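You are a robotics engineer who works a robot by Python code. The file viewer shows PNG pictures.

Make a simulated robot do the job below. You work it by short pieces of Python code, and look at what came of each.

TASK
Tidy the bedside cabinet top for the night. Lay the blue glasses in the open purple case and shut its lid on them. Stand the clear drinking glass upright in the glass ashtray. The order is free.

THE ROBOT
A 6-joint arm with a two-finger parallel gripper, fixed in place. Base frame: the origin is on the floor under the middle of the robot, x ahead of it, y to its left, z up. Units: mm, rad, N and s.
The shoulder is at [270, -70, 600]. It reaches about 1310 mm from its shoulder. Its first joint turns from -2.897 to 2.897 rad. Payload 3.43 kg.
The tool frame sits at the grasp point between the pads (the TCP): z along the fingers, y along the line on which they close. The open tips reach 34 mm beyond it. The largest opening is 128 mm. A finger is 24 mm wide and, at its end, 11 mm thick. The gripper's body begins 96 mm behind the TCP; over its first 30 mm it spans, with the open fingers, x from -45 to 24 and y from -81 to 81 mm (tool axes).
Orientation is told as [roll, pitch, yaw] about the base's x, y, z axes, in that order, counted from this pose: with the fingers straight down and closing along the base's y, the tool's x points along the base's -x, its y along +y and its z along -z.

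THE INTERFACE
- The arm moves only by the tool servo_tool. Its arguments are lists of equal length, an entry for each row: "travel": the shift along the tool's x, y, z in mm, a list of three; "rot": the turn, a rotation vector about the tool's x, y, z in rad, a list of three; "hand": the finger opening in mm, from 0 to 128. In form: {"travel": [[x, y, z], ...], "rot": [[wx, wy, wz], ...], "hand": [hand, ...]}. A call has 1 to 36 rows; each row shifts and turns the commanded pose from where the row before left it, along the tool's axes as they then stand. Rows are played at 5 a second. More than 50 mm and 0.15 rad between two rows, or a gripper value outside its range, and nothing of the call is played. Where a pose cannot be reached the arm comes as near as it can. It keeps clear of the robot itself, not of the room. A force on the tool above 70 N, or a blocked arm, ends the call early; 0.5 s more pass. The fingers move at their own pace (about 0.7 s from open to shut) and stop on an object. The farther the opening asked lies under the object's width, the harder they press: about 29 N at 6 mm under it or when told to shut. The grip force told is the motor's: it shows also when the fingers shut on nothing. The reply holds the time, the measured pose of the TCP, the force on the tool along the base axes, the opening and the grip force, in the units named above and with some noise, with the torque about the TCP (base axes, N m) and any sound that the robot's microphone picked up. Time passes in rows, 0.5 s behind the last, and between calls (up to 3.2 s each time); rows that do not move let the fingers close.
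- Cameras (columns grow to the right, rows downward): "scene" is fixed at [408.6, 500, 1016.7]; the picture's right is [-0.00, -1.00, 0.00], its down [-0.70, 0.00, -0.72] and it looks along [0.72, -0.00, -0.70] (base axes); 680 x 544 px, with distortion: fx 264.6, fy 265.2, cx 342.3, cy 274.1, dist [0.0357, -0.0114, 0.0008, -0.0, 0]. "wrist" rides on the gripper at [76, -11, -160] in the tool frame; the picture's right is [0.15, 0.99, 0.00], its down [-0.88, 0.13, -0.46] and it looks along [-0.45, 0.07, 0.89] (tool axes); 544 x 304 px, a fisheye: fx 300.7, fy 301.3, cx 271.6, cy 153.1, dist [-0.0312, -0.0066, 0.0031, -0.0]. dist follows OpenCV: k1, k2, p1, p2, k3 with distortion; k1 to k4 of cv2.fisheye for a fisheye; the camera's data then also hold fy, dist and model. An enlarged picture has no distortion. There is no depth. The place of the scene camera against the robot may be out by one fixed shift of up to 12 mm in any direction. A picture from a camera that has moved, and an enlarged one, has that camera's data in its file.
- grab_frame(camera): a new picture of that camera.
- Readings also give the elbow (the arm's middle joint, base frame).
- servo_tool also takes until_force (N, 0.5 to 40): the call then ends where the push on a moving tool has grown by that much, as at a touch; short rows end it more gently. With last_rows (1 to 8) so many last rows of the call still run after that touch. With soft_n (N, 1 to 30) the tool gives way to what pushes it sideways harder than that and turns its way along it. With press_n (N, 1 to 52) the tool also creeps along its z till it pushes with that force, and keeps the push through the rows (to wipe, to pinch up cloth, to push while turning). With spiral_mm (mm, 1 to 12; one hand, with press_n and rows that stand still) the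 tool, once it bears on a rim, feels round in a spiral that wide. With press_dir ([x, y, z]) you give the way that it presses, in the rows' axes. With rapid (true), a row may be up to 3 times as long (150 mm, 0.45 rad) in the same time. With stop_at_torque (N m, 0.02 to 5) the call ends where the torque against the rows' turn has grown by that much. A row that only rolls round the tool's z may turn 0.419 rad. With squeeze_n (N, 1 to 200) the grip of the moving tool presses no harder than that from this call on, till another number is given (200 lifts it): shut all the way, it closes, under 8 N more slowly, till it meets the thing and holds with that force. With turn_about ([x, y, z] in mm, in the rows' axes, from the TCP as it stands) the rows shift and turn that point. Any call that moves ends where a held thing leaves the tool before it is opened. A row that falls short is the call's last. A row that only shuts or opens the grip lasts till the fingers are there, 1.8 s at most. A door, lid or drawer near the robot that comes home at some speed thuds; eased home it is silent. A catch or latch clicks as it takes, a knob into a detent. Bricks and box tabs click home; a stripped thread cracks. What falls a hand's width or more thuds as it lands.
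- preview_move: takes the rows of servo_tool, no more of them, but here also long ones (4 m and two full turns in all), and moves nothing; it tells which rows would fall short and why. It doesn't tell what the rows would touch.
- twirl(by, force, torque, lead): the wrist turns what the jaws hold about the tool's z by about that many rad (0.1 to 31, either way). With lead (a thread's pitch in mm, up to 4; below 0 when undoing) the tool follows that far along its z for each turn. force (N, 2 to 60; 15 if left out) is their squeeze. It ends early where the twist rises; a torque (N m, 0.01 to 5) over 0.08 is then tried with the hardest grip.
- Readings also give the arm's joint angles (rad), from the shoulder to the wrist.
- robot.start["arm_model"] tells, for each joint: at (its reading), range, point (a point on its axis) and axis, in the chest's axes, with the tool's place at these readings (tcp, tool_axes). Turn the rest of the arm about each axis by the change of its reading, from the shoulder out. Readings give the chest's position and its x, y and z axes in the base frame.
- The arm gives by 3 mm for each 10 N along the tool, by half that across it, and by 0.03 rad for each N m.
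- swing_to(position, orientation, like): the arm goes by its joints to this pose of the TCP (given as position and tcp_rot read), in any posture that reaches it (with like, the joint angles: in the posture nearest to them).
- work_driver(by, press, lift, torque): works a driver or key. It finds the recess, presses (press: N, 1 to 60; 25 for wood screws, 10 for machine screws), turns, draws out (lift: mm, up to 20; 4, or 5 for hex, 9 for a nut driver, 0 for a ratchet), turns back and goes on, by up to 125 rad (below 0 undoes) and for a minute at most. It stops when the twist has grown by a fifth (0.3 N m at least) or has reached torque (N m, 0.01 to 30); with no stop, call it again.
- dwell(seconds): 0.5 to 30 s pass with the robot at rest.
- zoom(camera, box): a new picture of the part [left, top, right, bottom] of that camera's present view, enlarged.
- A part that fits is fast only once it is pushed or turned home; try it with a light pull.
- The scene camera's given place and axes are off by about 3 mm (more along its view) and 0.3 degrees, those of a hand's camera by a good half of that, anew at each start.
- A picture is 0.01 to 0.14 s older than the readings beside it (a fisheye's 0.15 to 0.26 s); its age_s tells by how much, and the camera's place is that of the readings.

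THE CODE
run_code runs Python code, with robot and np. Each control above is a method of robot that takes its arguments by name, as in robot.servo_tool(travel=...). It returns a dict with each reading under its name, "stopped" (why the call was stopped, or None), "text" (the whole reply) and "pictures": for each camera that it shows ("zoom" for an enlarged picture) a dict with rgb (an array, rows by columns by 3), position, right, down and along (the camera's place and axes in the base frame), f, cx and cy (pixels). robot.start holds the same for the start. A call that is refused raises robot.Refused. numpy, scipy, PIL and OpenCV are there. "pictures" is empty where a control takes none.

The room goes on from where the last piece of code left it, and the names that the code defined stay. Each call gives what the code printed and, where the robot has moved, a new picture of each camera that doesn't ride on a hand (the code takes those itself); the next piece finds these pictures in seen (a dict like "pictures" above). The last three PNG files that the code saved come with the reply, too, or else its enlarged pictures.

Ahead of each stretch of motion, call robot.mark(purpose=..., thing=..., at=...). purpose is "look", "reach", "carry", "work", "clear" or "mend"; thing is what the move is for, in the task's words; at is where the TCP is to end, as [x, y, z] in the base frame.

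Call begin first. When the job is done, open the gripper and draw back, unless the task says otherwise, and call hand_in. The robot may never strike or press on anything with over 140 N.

Request:
begin()

```text
The code runs in /workdir/runs/start0.
time_s: 0.0
position: [587.9, 347.2, 694.1]
tcp_rot: [0.0, 0.002, 0.001]
ft_force: [0.0, 0.6, 0.5]
moment: [-0.01, 0.0, 0.0]
gripper_width: 127.9
grip_force: 0.1
joint angles: [-0.922, 0.075, 0.0, 2.056, 0.0, 1.012, 0.922]
elbow: [324.6, -1.4, 1165.3]
chest position: [270.8, 0.5, 598.7]
chest axes: [[1.0, 0.0004, -0.0014], [-0.0004, 1.0, -0.0003], [0.0014, 0.0003, 1.0]]
at 0 s; pictures: scene
```

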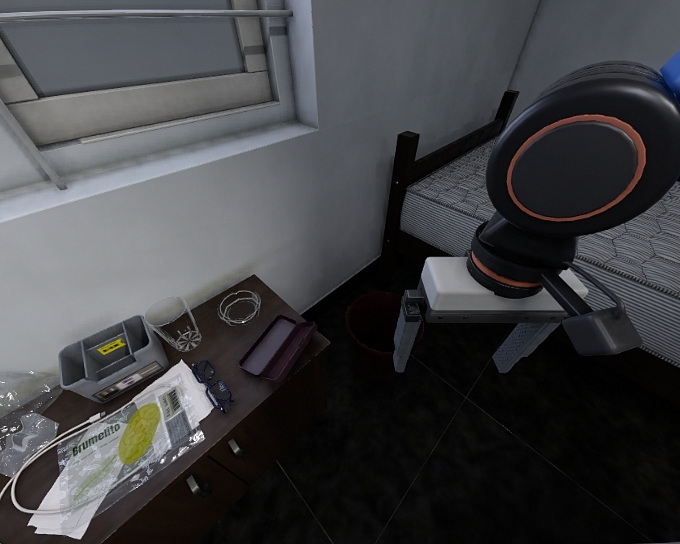

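```python
print(robot.start.keys())
for k,v in robot.start.items():
    if k!='pictures': print(k, v)
print({k:(v if k!='rgb' else v.shape) for k,v in robot.start['pictures']['scene'].items()})
z1=robot.zoom(camera='scene',box=[130,260,350,436])
from PIL import Image
Image.fromarray(z1['pictures']['zoom']['rgb']).save('z1.png')
w=robot.grab_frame(camera='wrist')
print(w['text'])
print({k:(v if k!='rgb' else v.shape) for k,v in w['pictures']['wrist'].items()})
print({k:(v if k!='rgb' else v.shape) for k,v in z1['pictures']['zoom'].items()})
Image.fromarray(w['pictures']['wrist']['rgb']).save('w0.png')
```

```text
dict_keys(['stopped', 'text', 'time_s', 'position', 'tcp_rot', 'ft_force', 'moment', 'gripper_width', 'grip_force', 'joint angles', 'elbow', 'chest position', 'chest axes', 'pictures', 'arm_model'])
stopped None
text time_s: 0.0
position: [587.9, 347.2, 694.1]
tcp_rot: [0.0, 0.002, 0.001]
ft_force: [0.0, 0.6, 0.5]
moment: [-0.01, 0.0, 0.0]
gripper_width: 127.9
grip_force: 0.1
joint angles: [-0.922, 0.075, 0.0, 2.056, 0.0, 1.012, 0.922]
elbow: [324.6, -1.4, 1165.3]
chest position: [270.8, 0.5, 598.7]
chest axes: [[1.0, 0.0004, -0.0014], [-0.0004, 1.0, -0.0003], [0.0014, 0.0003, 1.0]]
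time_s 0.0
position [587.9, 347.2, 694.1]
tcp_rot [0.0, 0.002, 0.001]
ft_force [0.0, 0.6, 0.5]
moment [-0.01, 0.0, 0.0]
gripper_width 127.9
grip_force 0.1
joint angles [-0.922, 0.075, 0.0, 2.056, 0.0, 1.012, 0.922]
elbow [324.6, -1.4, 1165.3]
chest position [270.8, 0.5, 598.7]
chest axes [[1.0, 0.0004, -0.0014], [-0.0004, 1.0, -0.0003], [0.0014, 0.0003, 1.0]]
arm_model {'at': [-0.92118, 0.07418, 0.0, 2.05547, -0.00035, 1.01142, 0.92084], 'range': [[-2.86234, 2.86234], [-1.46608, 2.05949], [0.0, 0.0], [0.03491, 2.56563], [-2.86234, 2.86234], [-2.00713, 2.00713], [-3.00197, 3.00197]], 'point': [[-0.6, -70.1, -163.4], [-0.8, -70.2, 1.6], [6.6, -60.1, 172.8], [51.1, -0.9, 569.2], [145.6, 123.4, 524.7], [315.8, 347.3, 349.2], [316.0, 347.4, 279.2]], 'axis': [[0.0014, 0.0003, -1.0], [-0.7964, 0.6048, -0.0009], [0.0, 0.0, 0.0], [-0.7964, 0.6048, -0.0009], [0.5135, 0.6754, -0.5293], [-0.7965, 0.6047, -0.0012], [0.0019, 0.0006, -1.0]], 'slides': [False, False, False, False, False, False, False], 'tcp': [316.3, 347.5, 98.2], 'tool_axes': [[-1.0, -0.0006, -0.0019], [-0.0006, 1.0, 0.0006], [0.0019, 0.0006, -1.0]]}
{'position': array([ 408.6,  500. , 1016.7]), 'right': array([-0.0045, -1.    ,  0.    ]), 'down': array([-0.6979,  0.0032, -0.7162]), 'along': array([ 0.7162, -0.0033, -0.6979]), 'f': 264.6, 'cx': 342.3, 'cy': 274.1, 'fy': 265.2, 'dist': array([ 0.0357, -0.0114,  0.0008, -0.    ,  0.    ]), 'model': 'radial', 'age_s': 0.032, 'rgb': (544, 680, 3)}
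taken
{'position': array([512.2, 338.4, 853.5]), 'right': array([-1.48e-01,  9.89e-01, -3.00e-04]), 'down': array([0.8808, 0.1319, 0.4546]), 'along': array([ 0.4497,  0.067 , -0.8906]), 'f': 300.7, 'cx': 271.6, 'cy': 153.1, 'fy': 301.3, 'dist': array([-0.0312, -0.0066,  0.0031, -0.    ]), 'model': 'fisheye', 'age_s': 0.194, 'rgb': (304, 544, 3)}
{'position': array([ 408.6,  500. , 1016.7]), 'right': array([-0.0045, -1.    ,  0.    ]), 'down': array([-0.6979,  0.0032, -0.7162]), 'along': array([ 0.7162, -0.0033, -0.6979]), 'f': 831.5, 'cx': 655.6, 'cy': 44.1, 'age_s': 0.032, 'rgb': (545, 680, 3)}
at 0 s; pictures: z1.png, w0.png
```

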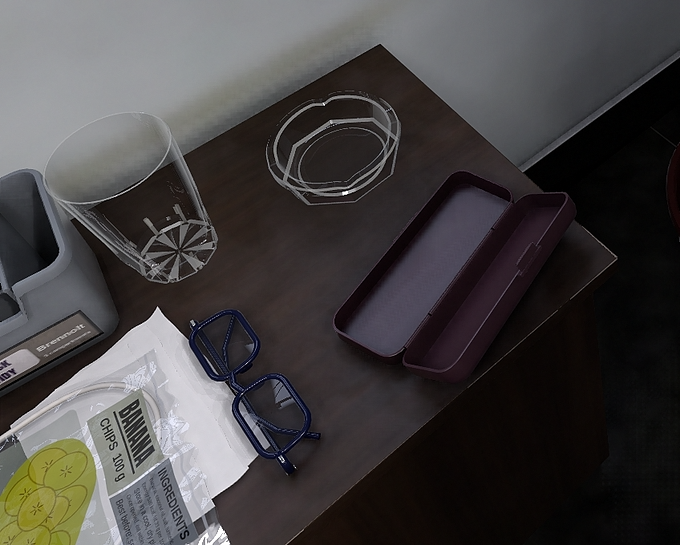

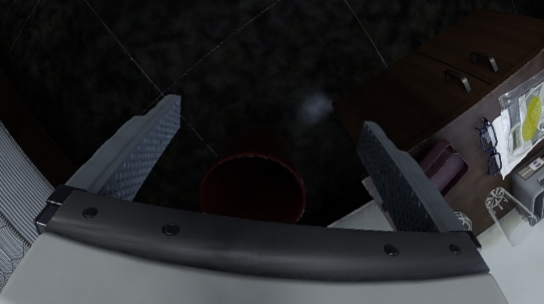

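```python
import cv2, pickle
from scipy.spatial.transform import Rotation as Rot
def Rm(c): return np.array([c['right'],c['down'],c['along']],float)
def ray(c,uv):
    uv=np.array(uv,float).reshape(-1,1,2)
    K=np.array([[c['f'],0,c['cx']],[0,c.get('fy',c['f']),c['cy']],[0,0,1]])
    m=c.get('model')
    if m=='fisheye': p=cv2.fisheye.undistortPoints(uv,K,np.array(c['dist'],float))
    elif m: p=cv2.undistortPoints(uv,K,np.array(c['dist'],float))
    else: p=cv2.undistortPoints(uv,K,None)
    p=p.reshape(-1,2); d=np.c_[p,np.ones(len(p))]@Rm(c)
    d/=np.linalg.norm(d,axis=1)[:,None]
    return d if len(d)>1 else d[0]
def proj(c,P):
    P=np.array(P,float).reshape(-1,3); q=(P-c['position'])@Rm(c).T
    K=np.array([[c['f'],0,c['cx']],[0,c.get('fy',c['f']),c['cy']],[0,0,1]])
    m=c.get('model')
    if m=='fisheye': p,_=cv2.fisheye.projectPoints(q.reshape(-1,1,3),np.zeros(3),np.zeros(3),K,np.array(c['dist'],float))
    else: p,_=cv2.projectPoints(q.reshape(-1,1,3),np.zeros(3),np.zeros(3),K,np.array(c['dist'],float) if m else None)
    p=p.reshape(-1,2)
    return p if len(p)>1 else p[0]
def onz(c,uv,z):
    d=np.atleast_2d(ray(c,uv)); t=(z-c['position'][2])/d[:,2]
    p=c['position']+d*t[:,None]
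    return p if len(p)>1 else p[0]
def tri(*obs):
    A=np.zeros((3,3));b=np.zeros(3)
    for c,uv in obs:
        d=ray(c,uv);M=np.eye(3)-np.outer(d,d);A+=M;b+=M@c['position']
    P=np.linalg.solve(A,b)
    e=[np.linalg.norm(np.cross(P-c['position'],ray(c,uv))) for c,uv in obs]
    return P.round(1),np.round(e,1)
def Z(cam,box,name,gain=1.0,gamma=1.0):
    p=robot.zoom(camera=cam,box=box)['pictures']['zoom']
    im=(np.clip((p['rgb']/255.)**gamma*gain,0,1)*255).astype(np.uint8)
    Image.fromarray(im).save(name); return p
S0=robot.start['pictures']['scene']; Z1=z1['pictures']['zoom']; W0=w['pictures']['wrist']
Wz=Z('wrist',[400,80,544,250],'wz.png',gamma=0.6)
Sg=Z('scene',[170,345,270,425],'sg.png',gamma=0.6)
Sc=Z('scene',[225,300,335,388],'sc.png',gamma=0.6)
print(Wz['rgb'].shape)
```

```text
(544, 544, 3)
at 0 s; pictures: wz.png, sg.png, sc.png
```

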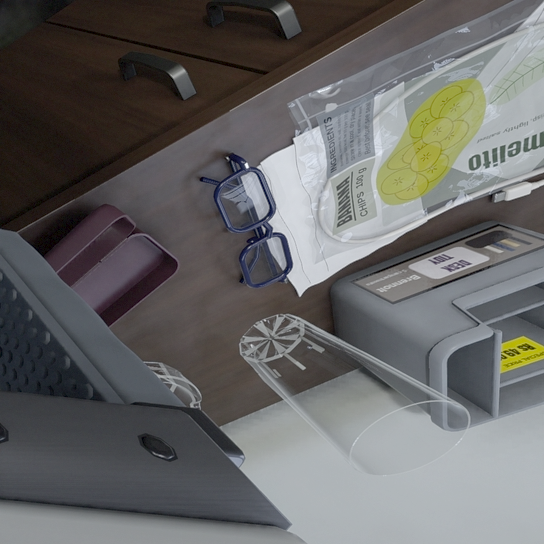

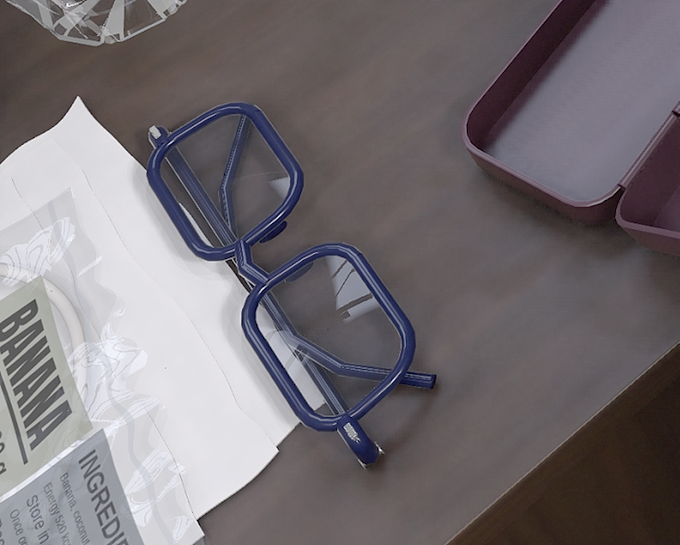

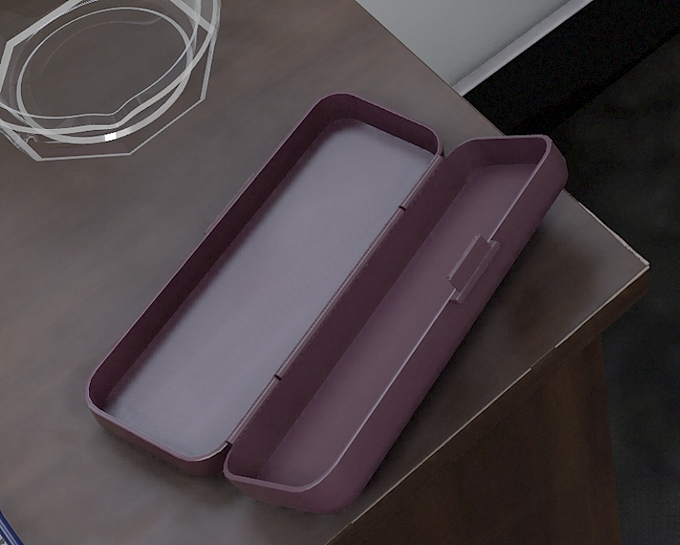

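```python
print('paper',tri((Wz,(300,296)),(Sg,(78,96))))
print('temple tip',tri((Wz,(201,179)),(Sg,(435,381))))
print('hinge',tri((Wz,(229,156)),(Sg,(370,457))))
print('hinge2',tri((Wz,(287,281)),(Sg,(156,132))))
print('glass base',tri((Wz,(272,337)),(Z1,(179,250))))
print('glass top',tri((Wz,(410,438)),(Z1,(108,159))))
print('hinge case',tri((Wz,(134,234)),(Sc,(227,445))))
Sd=Z('scene',[135,285,225,357],'sd.png',gamma=0.7)
Sa=Z('scene',[205,278,275,334],'sa.png',gamma=0.7)
Wz2=Z('wrist',[410,110,510,200],'wz2.png',gamma=0.6)
```

```text
paper (array([712.7, 868.2, 443.7]), array([4.4, 4.4]))
temple tip (array([620. , 720.9, 444.4]), array([3.3, 3.3]))
hinge (array([599.2, 734.6, 442.4]), array([3.4, 3.4]))
hinge2 (array([692.3, 827.8, 459.1]), array([3.8, 3.8]))
glass base (array([760.7, 872.4, 442.2]), array([5.3, 5.3]))
glass top (array([759.6, 872.8, 561.7]), array([3.6, 3.6]))
hinge case (array([666.1, 669.5, 470.2]), array([4.8, 4.8]))
at 0 s; pictures: sd.png, sa.png, wz2.png
```

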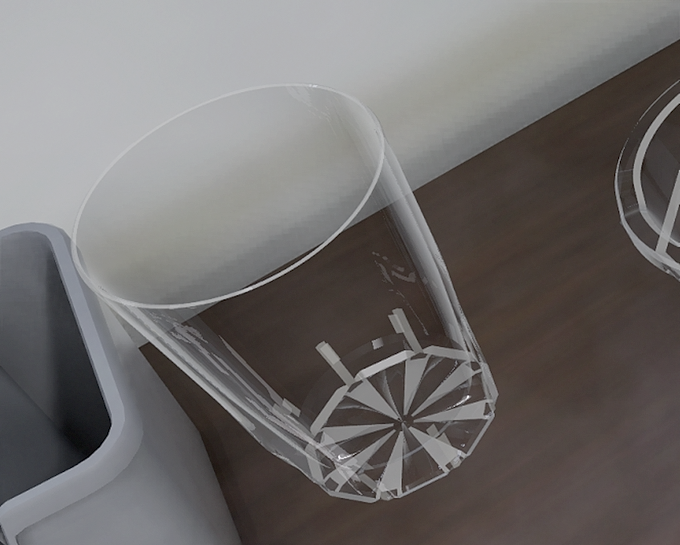

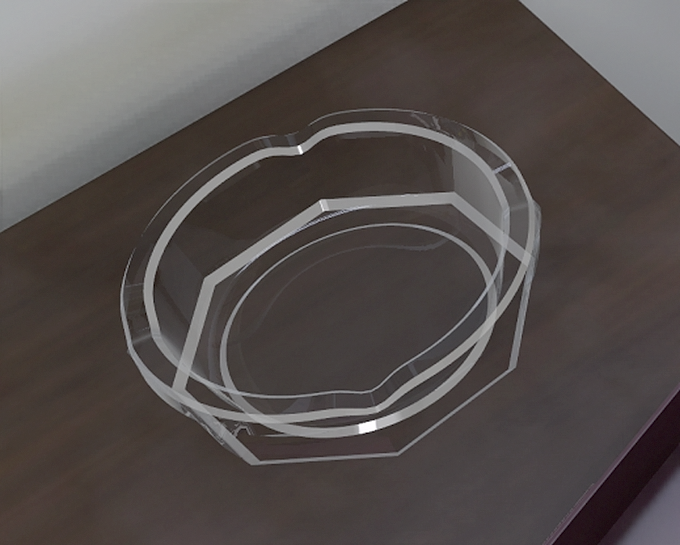

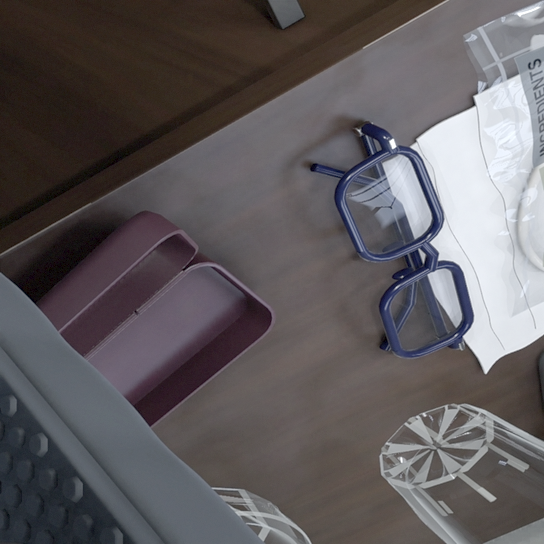

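```python
def ortho(c,z,x0,x1,y0,y1,s=2.0,gamma=0.6,grid=50):
    # up=+x, left=+y
    xs=np.arange(x1,x0,-1/s); ys=np.arange(y1,y0,-1/s)
    X,Y=np.meshgrid(xs,ys,indexing='ij')
    P=np.c_[X.ravel(),Y.ravel(),np.full(X.size,z)]
    q=(P-c['position'])@Rm(c).T
    if c.get('model'): uv=proj(c,P)
    else: uv=np.c_[c['f']*q[:,0]/q[:,2]+c['cx'],c['f']*q[:,1]/q[:,2]+c['cy']]
    uv=uv.reshape(X.shape+(2,)).astype(np.float32)
    im=cv2.remap(c['rgb'],uv[...,0],uv[...,1],cv2.INTER_CUBIC)
    im=((im/255.)**gamma*255).astype(np.uint8).copy()
    if grid:
        for x in range(int(np.ceil(x0/grid))*grid,int(x1),grid):
            r=int((x1-x)*s); cv2.line(im,(0,r),(im.shape[1],r),(0,255,0),1); cv2.putText(im,str(x),(2,r-2),0,0.4,(255,255,0),1)
        for y in range(int(np.ceil(y0/grid))*grid,int(y1),grid):
            r=int((y1-y)*s); cv2.line(im,(r,0),(r,im.shape[0]),(0,255,0),1); cv2.putText(im,str(y),(r+2,12),0,0.4,(255,255,0),1)
    return im
Image.fromarray(ortho(Z1,440,540,980,520,1000,s=1.8)).save('o1.png')
for n,c,uv,z in [('case rim',Sc,[(337,92),(443,146),(224,447),(86,400),(186,463)],468),('table corners',Z1,[(381,44),(617,259),(287,544),(183,155)],440),('ash base',Sa,[(324,205),(453,196),(530,262),(515,368),(397,456),(251,463),(176,393),(208,278)],440)]:
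    print(n); print(onz(c,uv,z).round(1))
```

```text
case rim
[[824.3 658.3 468. ]
 [797.2 611.4 468. ]
 [671.8 672.5 468. ]
 [689.3 725.1 468. ]
 [666.1 684.3 468. ]]
table corners
[[1001.8  770.2  440. ]
 [ 758.7  528.7  440. ]
 [ 561.2  725.8  440. ]
 [ 863.4  911.   440. ]]
ash base
[[900.7 791.7 440. ]
 [904.  755.  440. ]
 [879.2 727.1 440. ]
 [841.8 723.1 440. ]
 [812.9 748.1 440. ]
 [810.8 786.5 440. ]
 [833.8 813.7 440. ]
 [873.8 817.2 440. ]]
at 0 s; pictures: o1.png
```

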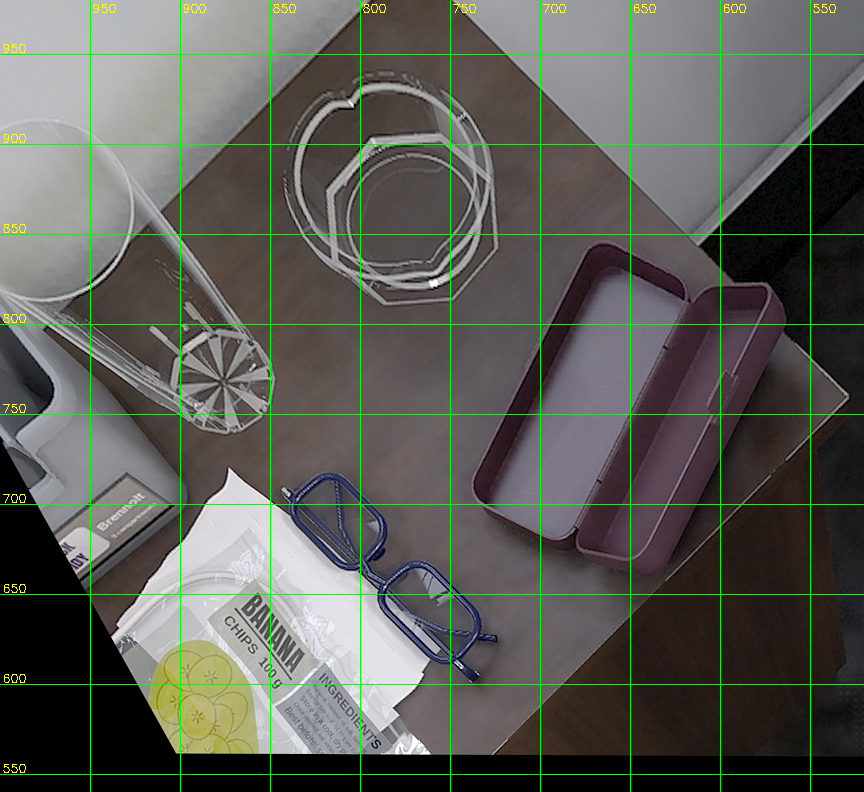

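```python
from scipy.interpolate import PchipInterpolator
R0=np.diag([-1.,1,-1])
def RR(rpy): return Rot.from_euler('xyz',rpy).as_matrix()@R0
def rpy_of(R): return Rot.from_matrix(R@R0.T).as_euler('xyz')
def yawR(deg): return RR([0,0,np.radians(deg)])
cur={'p':np.array(robot.start['position'],float),'R':RR(robot.start['tcp_rot']),'h':128.}
def rows_from(poses):
    p,R=cur['p'].copy(),cur['R'].copy(); T=[];Q=[];H=[]
    for pp,Rr,h in poses:
        T.append((R.T@(pp-p)).tolist()); Q.append(Rot.from_matrix(R.T@Rr).as_rotvec().tolist()); H.append(float(np.clip(h,0,128))); p,R=pp,Rr
    return dict(travel=T,rot=Q,hand=H)
def plan(wps,v=35.,wr=0.11,n=None,ease=True):
    # wps: list of (p,R,h); smooth path from the present pose
    P=[cur['p']]+[np.array(w[0],float) for w in wps]; Rs=[cur['R']]+[w[1] for w in wps]; H=[cur['h']]+[w[2] for w in wps]
    rv=[Rot.from_matrix(r@Rs[0].T).as_rotvec() for r in Rs]
    d=[max(np.linalg.norm(P[i+1]-P[i])/v,np.linalg.norm(rv[i+1]-rv[i])/wr,1e-3) for i in range(len(wps))]
    s=np.r_[0,np.cumsum(d)]
    f=PchipInterpolator(s,np.c_[np.array(P),np.array(rv),np.array(H)])
    if n is None: n=max(2,int(np.ceil(s[-1]*(1.25 if ease else 1))))
    t=np.arange(1,n+1)/n
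    if ease:
        a=0.2; vm=1/(1-a)
        t=np.where(t<a,vm*t**2/(2*a),np.where(t>1-a,1-vm*(1-t)**2/(2*a),vm*(t-a/2)))
    X=f(t*s[-1])
    return [(x[:3],Rot.from_rotvec(x[3:6]).as_matrix()@Rs[0],x[6]) for x in X]
def run(poses,**kw):
    r=robot.servo_tool(**rows_from(poses),**kw)
    upd(r,poses[-1]); return r
def upd(r,last=None):
    pm=np.array(r['position'],float); Rr=RR(r['tcp_rot'])
    if last is not None and not r['stopped']:
        cur['p'],cur['R'],cur['h']=np.array(last[0],float),last[1],last[2]
    else:
        cur['p'],cur['R']=pm,Rr
        if last is not None: cur['h']=last[2]
    print('t',r['time_s'],'pos',r['position'],'rpy',np.degrees(r['tcp_rot']).round(1),'F',r['ft_force'],'M',r['moment'],'w',r['gripper_width'],'g',r['grip_force'],'stop',r['stopped'])
    if last is not None: print('  err',(pm-last[0]).round(1))
    for l in r['text'].split('\n'):
        if not l.split(':')[0] in ('time_s','position','tcp_rot','ft_force','moment','gripper_width','grip_force','elbow','chest position','chest axes'): print('  ',l)
def G(name=None,gamma=0.6,s=2):
    p=robot.grab_frame(camera='wrist')['pictures']['wrist']
    if name: Image.fromarray(((p['rgb']/255.)**gamma*255).astype(np.uint8)).resize((544*s,304*s),Image.LANCZOS).save(name)
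    return p
ps=plan([((632,650,645),yawR(31),110)])
print(len(ps)); print(robot.preview_move(**rows_from(ps))['text'])
robot.mark(purpose='reach',thing='blue glasses',at=[652,780,480])
r=run(ps)
WA=G('wa.png')
```

```text
12
every row is in reach
t 3.5 pos [632.0, 651.0, 644.8] rpy [-0.2  0.2 30.8] F [0.0, -0.4, 0.7] M [0.01, 0.04, 0.05] w 109.9 g 0.0 stop None
  err [ 0.   1.  -0.2]
   joint angles: [-1.105, 0.562, 0.0, 1.435, 0.0, 1.145, 0.567]
   joints allow a turn about the tool's z of: [2.443, -3.491]
at 4 s; pictures: scene, wa.png
```

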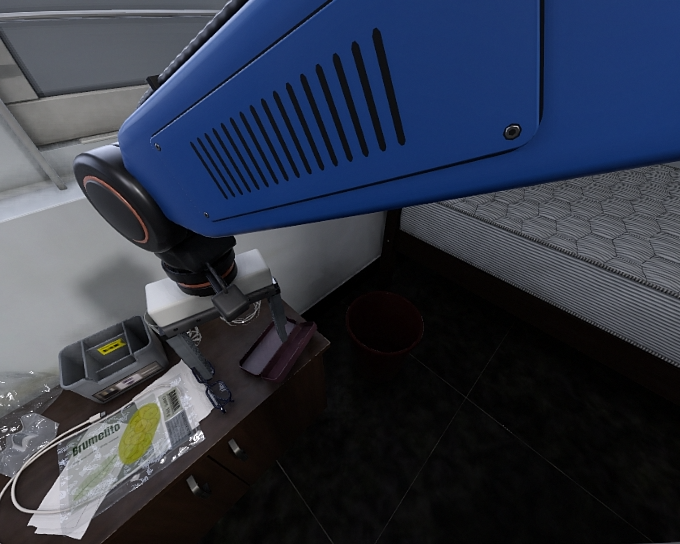

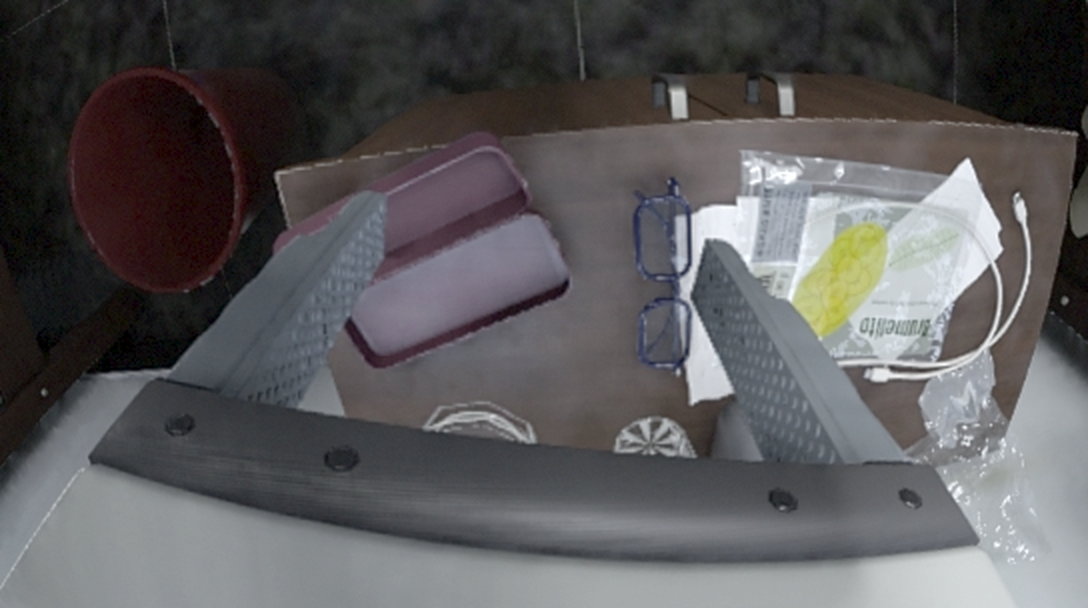

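```python
Ac=Z('wrist',[160,55,300,195],'ac.png',gamma=0.6)
Ag=Z('wrist',[275,80,395,200],'ag.png',gamma=0.6)
Ad=Z('wrist',[200,150,360,260],'ad.png',gamma=0.6)
for c in (Ac,Ag,Ad): print({k:(v if k!='rgb' else v.shape) for k,v in c.items()})
```

```text
{'position': array([572.4, 601.5, 805.8]), 'right': array([-0.6322,  0.7748, -0.0026]), 'down': array([0.69  , 0.5645, 0.4529]), 'along': array([ 0.3524,  0.2845, -0.8915]), 'f': 1072.8, 'cx': 437.9, 'cy': 384.9, 'age_s': 0.17, 'rgb': (544, 544, 3)}
{'position': array([572.4, 601.5, 805.8]), 'right': array([-0.6322,  0.7748, -0.0026]), 'down': array([0.69  , 0.5645, 0.4529]), 'along': array([ 0.3524,  0.2845, -0.8915]), 'f': 1243.7, 'cx': -14.1, 'cy': 332.4, 'age_s': 0.17, 'rgb': (544, 544, 3)}
{'position': array([572.4, 601.5, 805.8]), 'right': array([-0.6322,  0.7748, -0.0026]), 'down': array([0.69  , 0.5645, 0.4529]), 'along': array([ 0.3524,  0.2845, -0.8915]), 'f': 946.1, 'cx': 241.6, 'cy': 94.7, 'age_s': 0.17, 'rgb': (544, 544, 3)}
at 4 s; pictures: ac.png, ag.png, ad.png
```

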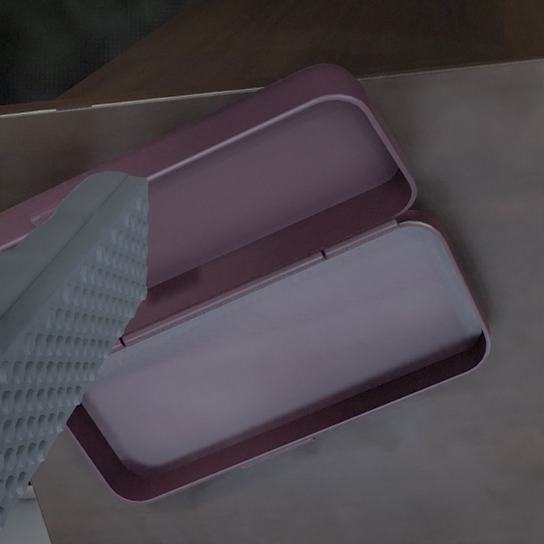

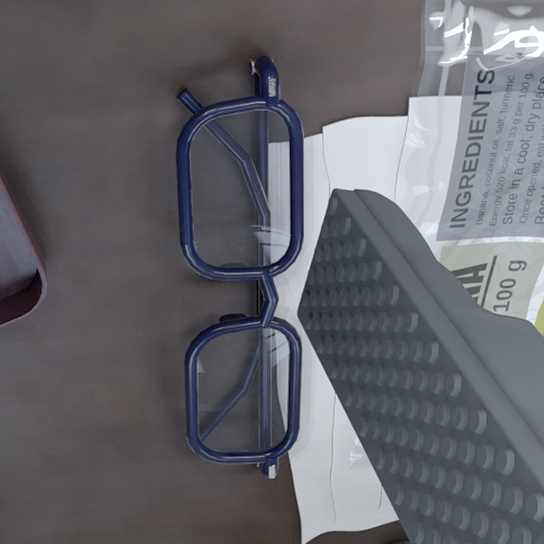

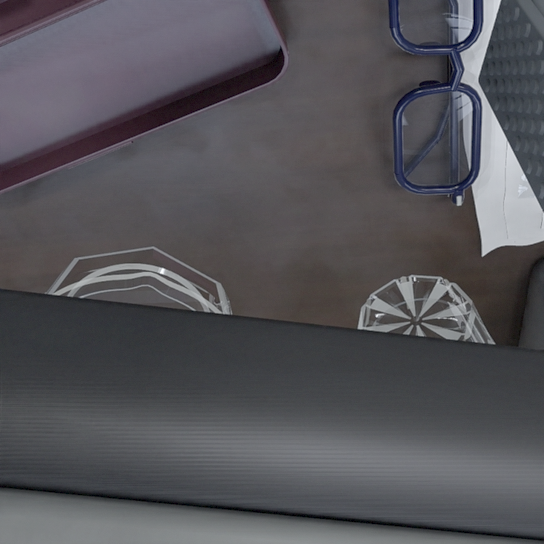

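```python
At=Z('wrist',[120,65,180,125],'at.png',gamma=0.6)
for n,o in dict(paper=[(Wz2,(486,374)),(Ad,(482,256))],tip=[(Wz2,(313,167)),(Ag,(183,94))],star=[(Wz2,(434,447)),(Ad,(415,321))],notch=[(Wz2,(135,311)),(Ac,(324,254))],logo=[(Wz2,(391,144)),(Ag,(272,86))]).items():
    print(n,tri(*o))
for n,o in dict(paper=[(Sg,(78,96)),(Ad,(482,256))],tip=[(Sg,(435,381)),(Ag,(183,94))],star=[(Sd,(402,424)),(Ad,(415,321))],notch=[(Sc,(277,377)),(Ac,(324,254))],logo=[(Sg,(351,432)),(Ag,(272,86))]).items():
    print(n,tri(*o))
```

```text
paper (array([703.8, 849. , 456.6]), array([1.1, 1.1]))
tip (array([614.5, 708.8, 455.2]), array([0.8, 0.8]))
star (array([751.3, 853.7, 453.6]), array([1.4, 1.4]))
notch (array([688.5, 648.5, 473.1]), array([1.6, 1.6]))
logo (array([595.8, 721.3, 470.9]), array([0.6, 0.6]))
paper (array([708.8, 857.2, 454. ]), array([5.4, 5.4]))
tip (array([611.6, 705.3, 478.1]), array([3.6, 3.6]))
star (array([768.3, 876. , 431.1]), array([5.4, 5.4]))
notch (array([673.6, 643.7, 516.5]), array([1.9, 1.9]))
logo (array([594.3, 719.8, 487.7]), array([4.4, 4.4]))
at 4 s; pictures: at.png
```

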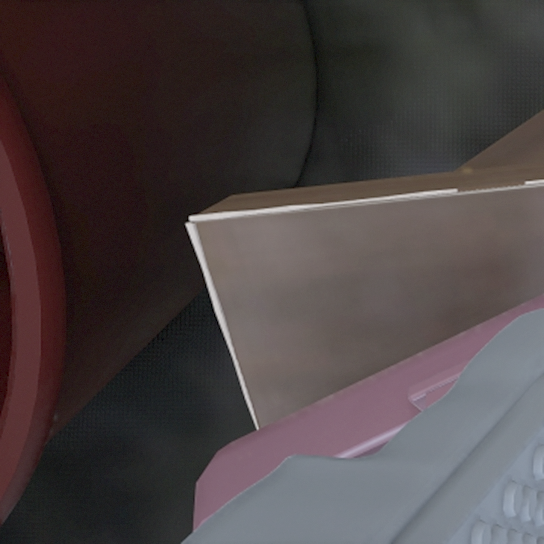

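```python
from scipy.optimize import least_squares
CAMR=np.array([[0.15,0.99,0.0],[-0.88,0.13,-0.46],[-0.45,0.07,0.89]])
def is_scene(c): return np.allclose(c['position'],S0['position'],atol=0.5)
def key(c): return tuple(np.round(c['position'],0))
cal={'x':np.zeros(12),'fr':{}}
def corr(c,x=None,fr=None):
    x=cal['x'] if x is None else x; fr=cal['fr'] if fr is None else fr
    c=dict(c); R=Rm(c)
    u,_,vt=np.linalg.svd(R); R=u@vt
    if is_scene(c): dp=x[0:3]; R2=Rot.from_rotvec(x[3:6]).as_matrix()@R
    else:
        dp=R.T@x[6:9]; R2=Rot.from_rotvec(x[9:12]).as_matrix()@R
        e=fr.get(key(c))
        if e is not None: dp=dp+e[:3]; R2=Rot.from_rotvec(e[3:]).as_matrix()@R2
    c['position']=c['position']+dp; c['right'],c['down'],c['along']=R2
    return c
def bundle(obs,extra=None,verbose=True):
    names=list(obs); fk=sorted({key(c) for o in obs.values() for c,_ in o if not is_scene(c)})
    P0=np.array([tri(*obs[n])[0] for n in names]).ravel()
    sig=np.r_[[7]*3,[0.004]*3,[1.5]*3,[0.003]*3]
    def un(v): return v[:12],{k:v[12+6*i:18+6*i] for i,k in enumerate(fk)},dict(zip(names,v[12+6*len(fk):].reshape(-1,3)))
    def res(v):
        x,fr,P=un(v); r=[x/sig]+[e/np.r_[[0.3]*3,[0.001]*3] for e in fr.values()]
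        for n in names:
            for c,uv in obs[n]:
                r.append((proj(corr(c,x,fr),P[n])-uv)/1.5)
        if extra: r.append(np.array(extra(P,x,fr)))
        return np.concatenate(r)
    s=least_squares(res,np.r_[np.zeros(12+6*len(fk)),P0],x_scale='jac',loss='soft_l1')
    x,fr,P=un(s.x); cal['x']=x; cal['fr']=fr
    if verbose:
        print('scene',x[:3].round(1),np.degrees(x[3:6]).round(2),'wrist',x[6:9].round(1),np.degrees(x[9:]).round(2))
        for n in names: print(n,P[n].round(1),[float(np.linalg.norm(proj(corr(c),P[n])-uv).round(1)) for c,uv in obs[n]])
    return P
obs=dict(paper=[(Wz2,(486,374)),(Ad,(482,256)),(Sg,(78,96))],
 tip=[(Wz2,(313,167)),(Ag,(183,94)),(Sg,(435,381))],
 star=[(Wz2,(434,447)),(Ad,(415,321)),(Sd,(402,424))],
 notch=[(Wz2,(135,311)),(Ac,(324,254)),(Sc,(277,377))],
 notch2=[(Ac,(122,342)),(Sc,(402,208))],
 logo=[(Wz2,(391,144)),(Ag,(272,86)),(Sg,(351,432))],
 ash1=[(Ad,(154,247)),(Sa,(397,456))],ash2=[(Ad,(75,258)),(Sa,(515,368))],ash3=[(Ad,(222,283)),(Sa,(251,463))],
 tc=[(At,(188,219)),(Sc,(649,265))],
 pap2=[(Ag,(323,126)),(Sg,(277,450)),(Wz2,(413,140))])
flat=['ash1','ash2','ash3','tc','paper']
def ex(P,x,fr):
    z=np.array([P[n][2] for n in flat]); return (z-z.mean())/1.0
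P=bundle(obs,ex)
```

```text
scene [ 0.1 -3.4 -8.3] [ 0.   -0.08  0.12] wrist [ 0.5  0.4 -0.1] [ 0.08 -0.09 -0.16]
paper [704.3 849.4 459.1] [0.6, 0.4, 0.2]
tip [614.9 709.1 458.2] [0.3, 1.4, 1.8]
star [752.2 855.7 454.6] [0.4, 1.8, 0.5]
notch [689.1 649.6 475.3] [2.8, 0.6, 0.7]
notch2 [756.3 615.  478. ] [0.5, 0.5]
logo [596.1 722.4 472.5] [1.2, 0.2, 0.6]
ash1 [793.4 731.6 458.9] [0.7, 0.4]
ash2 [820.9 707.7 459. ] [0.5, 0.3]
ash3 [791.  767.9 459. ] [1.4, 0.7]
tc [743.3 522.7 458.8] [0.2, 0.6]
pap2 [596.9 748.8 455.5] [1.8, 1.2, 1.2]
at 4 s; pictures: none, as the robot has not moved
```

```python
Image.fromarray(ortho(corr(Ag),472,570,720,680,840,s=5,grid=20)).save('o1.png')
Image.fromarray(ortho(corr(Ac),477,630,830,560,730,s=4,grid=20)).save('o2.png')
Image.fromarray(ortho(corr(Sc),477,630,830,540,730,s=4,grid=20)).save('o3.png')
```

```text
at 4 s; pictures: o1.png, o2.png, o3.png
```

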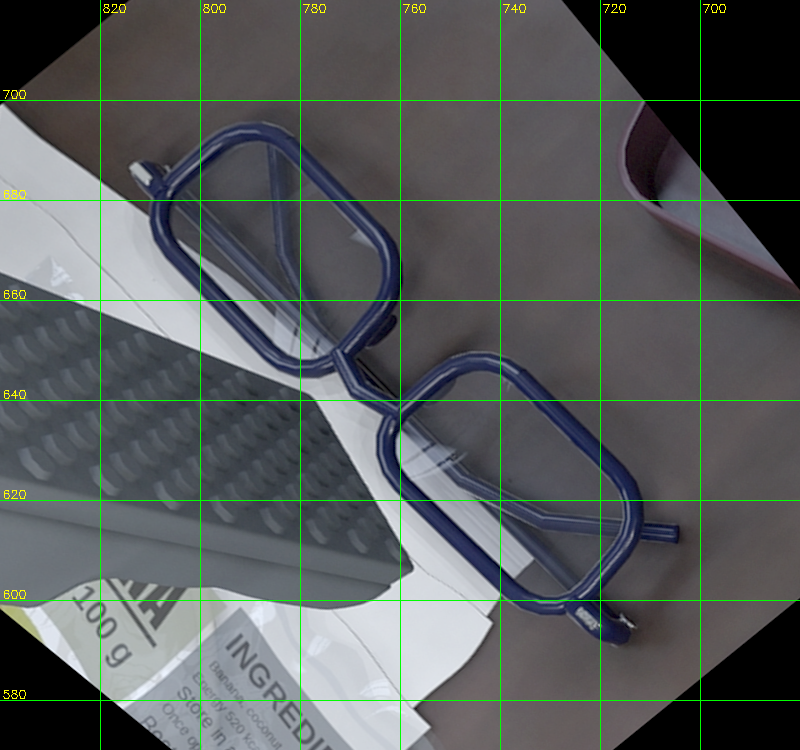

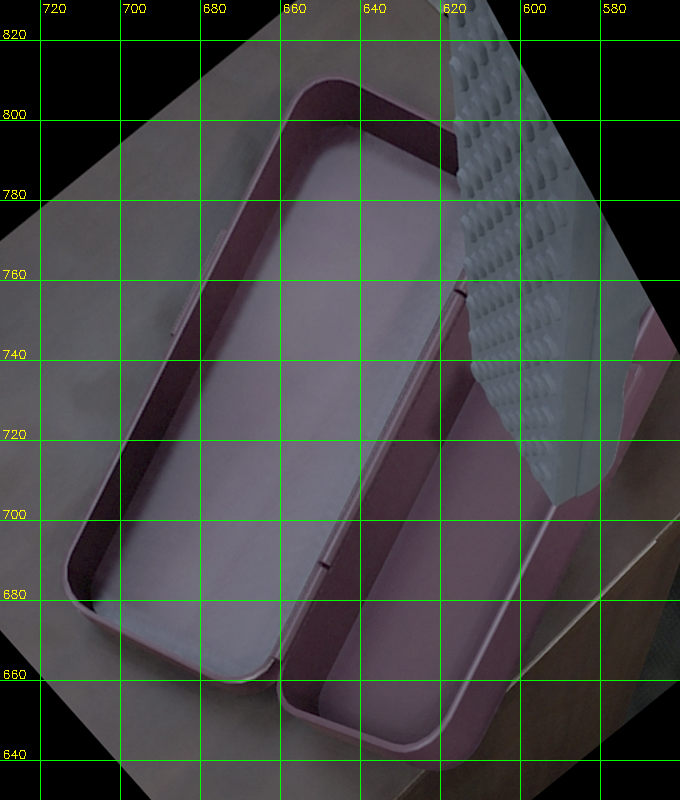

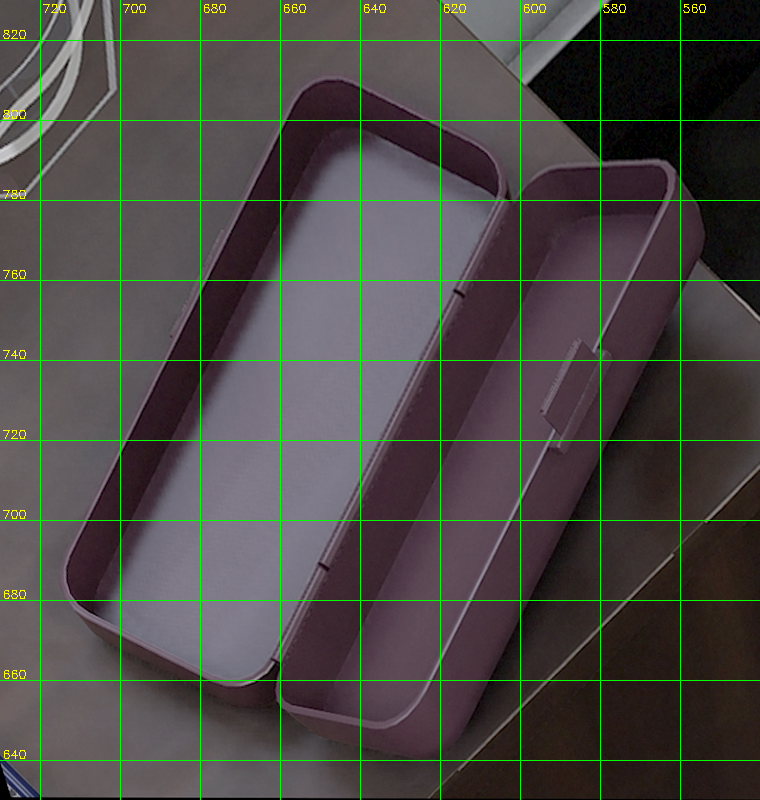

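```python
Sf=Z('scene',[150,270,320,406],'sf.png',gamma=0.6)
Image.fromarray(((S0['rgb'][270:390,370:590]/255.)**0.6*255).astype(np.uint8)).resize((1100,600),Image.LANCZOS).save('s0f.png')
# case frame
u=np.array([756.3-689.1,615-649.6,0]);u/=np.linalg.norm(u); v=np.array([-u[1],u[0],0]); print(np.degrees(np.arctan2(u[1],u[0])),u,v)
H0=np.array([722.7,632.3,477])
def line_plane(c,uvs):
    d=ray(c,uvs); n=np.cross(d[0],d[1]); n/=np.linalg.norm(n); return n,n@c['position']
def edge_vz(views):
    A=[];b=[]
    for c,uv in views:
        c=corr(c); d=ray(c,uv); n=np.cross(d,u); n/=np.linalg.norm(n)
        A.append([n@v,n[2]]); b.append(n@(c['position']-H0))
    return np.linalg.lstsq(np.array(A),np.array(b),rcond=None)[0]
for nme,vw in dict(lidedge=[(Ac,(240,135)),(Sc,(400,372)),(Wz2,(110,288))],front=[(Ac,(300,432)),(Sc,(180,264)),(Wz2,(200,386))],hinge=[(Ac,(324,254)),(Sc,(277,377)),(Wz2,(135,311))]).items():
    e=edge_vz(vw); print(nme,e.round(1),np.hypot(*e).round(1),np.degrees(np.arctan2(e[1],e[0])).round(1))
```

```text
-27.243076087829333 [ 0.88907247 -0.45776648  0.        ] [0.45776648 0.88907247 0.        ]
lidedge [-50.7  32.4] 60.2 147.5
front [57.  -0.3] 57.0 -0.3
hinge [ 0.8 -3.6] 3.6 -77.5
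at 4 s; pictures: sf.png, s0f.png
```

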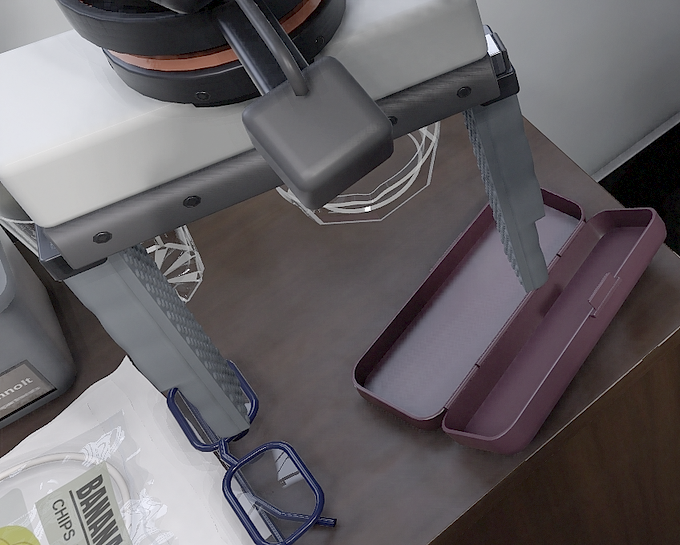

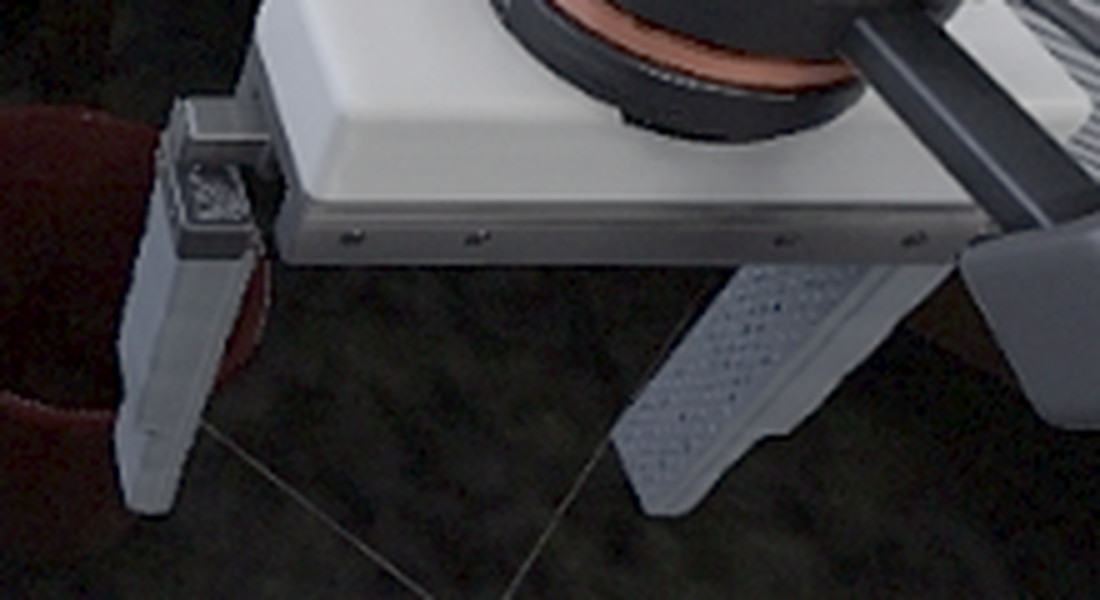

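```python
ps=plan([((644,745,575),yawR(44),75),((647,761,532),yawR(45.5),64)],v=32)
print(len(ps)); print(robot.preview_move(**rows_from(ps))['text'])
r=run(ps)
WB=G('wb.png')
Bg=Z('wrist',[185,35,365,215],'bg.png',gamma=0.6)
```

```text
7
every row is in reach
t 5.9 pos [645.2, 760.7, 531.9] rpy [ 0.2 -0.1 45.3] F [-0.1, 0.4, 0.3] M [0.01, 0.02, 0.0] w 64.0 g 0.1 stop None
  err [-1.8 -0.3 -0.1]
   joint angles: [-1.145, 0.822, 0.0, 1.194, 0.002, 1.122, 0.353]
   joints allow a turn about the tool's z of: [2.618, -3.316]
at 6 s; pictures: scene, wb.png, bg.png
```

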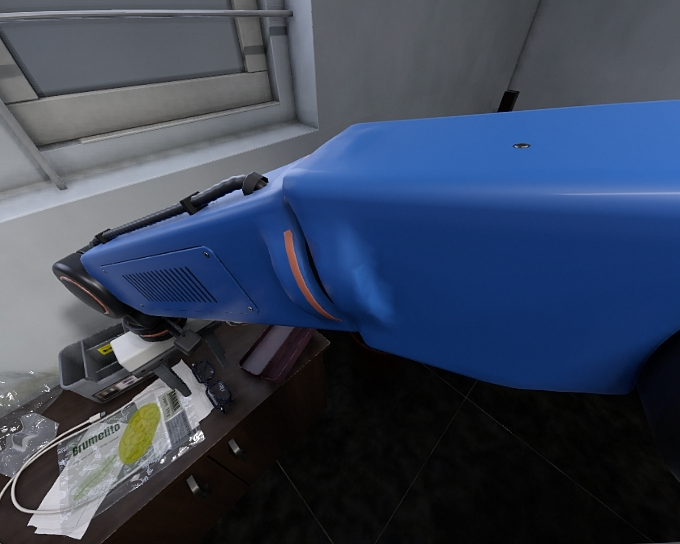

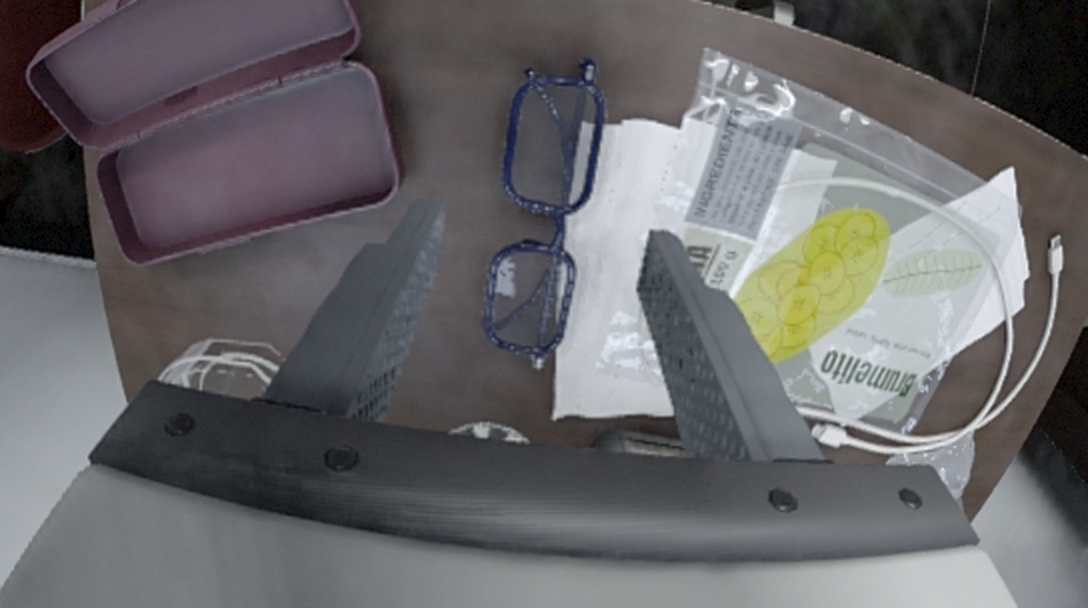

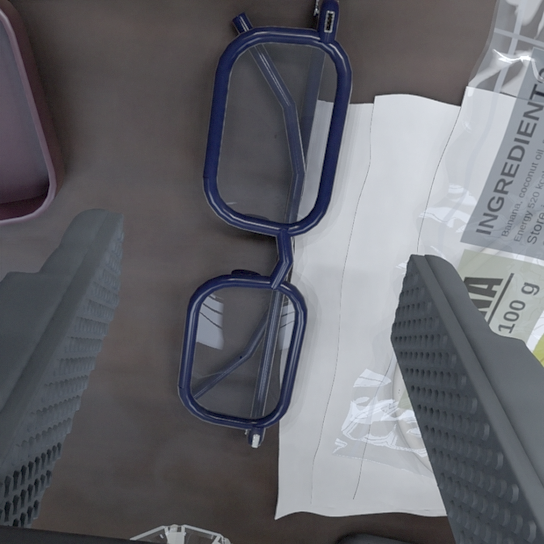

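```python
Bg1=Z('wrist',[230,22,325,117],'bg1.png',gamma=0.6)
Bc=Z('wrist',[60,5,210,140],'bc.png',gamma=0.6)
Bs=Z('scene',[150,335,260,423],'bs.png',gamma=0.6)
```

```text
at 6 s; pictures: bg1.png, bc.png, bs.png
```

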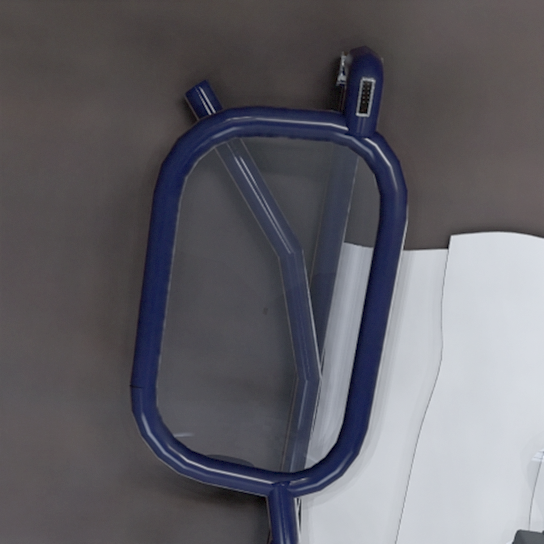

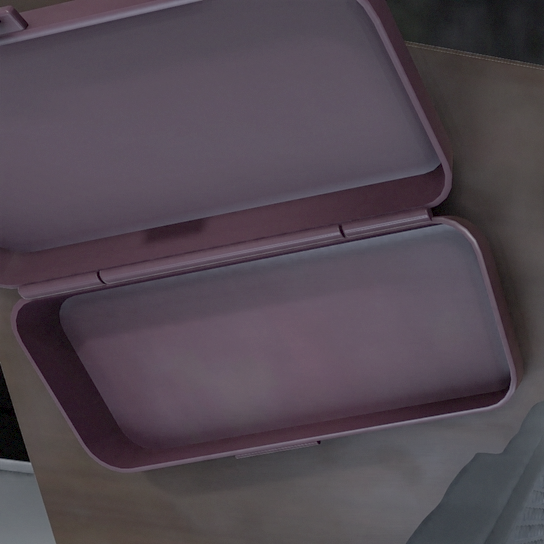

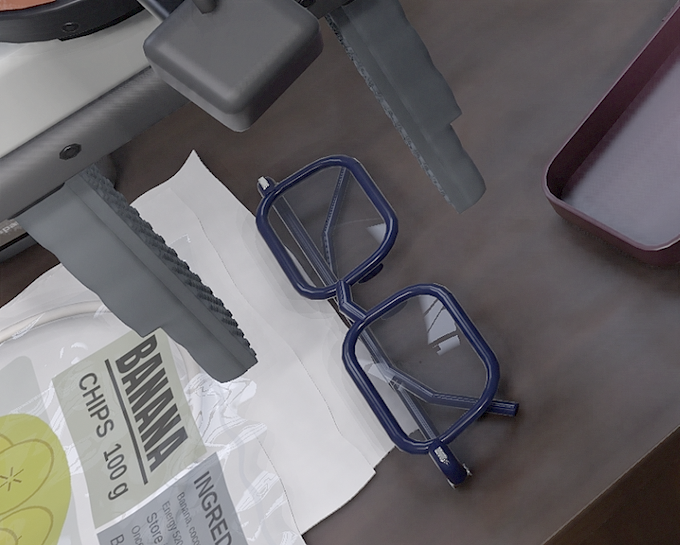

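```python
obs['paper'].append((Bg,(275,518))); obs['tip'].append((Bg1,(197,86))); obs['logo'].append((Bg1,(366,97)))
obs['notch'].append((Bc,(341,230))); obs['notch2'].append((Bc,(100,276))); obs['pap2'].append((Bg1,(450,235)))
obs['logo2']=[(Bg,(256,440)),(Ag,(272,471)),(Sg,(154,131))]
obs['br1']=[(Bg1,(281,490)),(Ag,(264,274)),(Sg,(263,283))]
obs['br2']=[(Bg,(275,285)),(Ag,(265,324)),(Sg,(238,243))]
P=bundle(obs,ex)
from scipy import ndimage
def bluemask(c):
    a=c['rgb'].astype(float); b=(a[...,2]-0.5*(a[...,0]+a[...,1]))/(a.sum(2)/3+10)
    return b
ims=[]
for c in (Bg,Ag,Sg,Wz2):
    b=bluemask(c); ims.append(cv2.resize(np.clip(b*200,0,255).astype(np.uint8),(544,544)))
Image.fromarray(np.vstack([np.hstack(ims[:2]),np.hstack(ims[2:])])).save('m.png')
```

```text
scene [-1.5 -3.6 -4.7] [-0.04 -0.11  0.17] wrist [0.4 1.5 0.3] [ 0.13  0.03 -0.06]
paper [708.6 855.6 452. ] [0.8, 0.7, 0.4, 0.5]
tip [617.4 712.8 451.5] [0.6, 0.6, 2.9, 0.5]
star [757.5 862.2 447.3] [1.0, 1.6, 0.3]
notch [693.  652.1 469.5] [3.0, 0.9, 0.4, 0.8]
notch2 [763.  617.1 469. ] [1.3, 0.8, 0.8]
logo [598.6 726.9 465.1] [2.3, 2.0, 1.4, 0.7]
ash1 [799.7 735.7 451.9] [1.1, 0.6]
ash2 [827.8 711.4 451.9] [0.8, 0.5]
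ash3 [797.2 772.7 452. ] [1.3, 0.6]
tc [748.7 522.5 451.9] [0.2, 0.4]
pap2 [599.1 752.7 449. ] [2.2, 1.2, 1.9, 0.3]
logo2 [688.5 816.7 467. ] [0.4, 0.4, 0.5]
br1 [640.6 765.6 465.7] [0.4, 0.6, 1.3]
br2 [651.6 776.3 468.4] [0.2, 0.5, 0.5]
at 6 s; pictures: m.png
```

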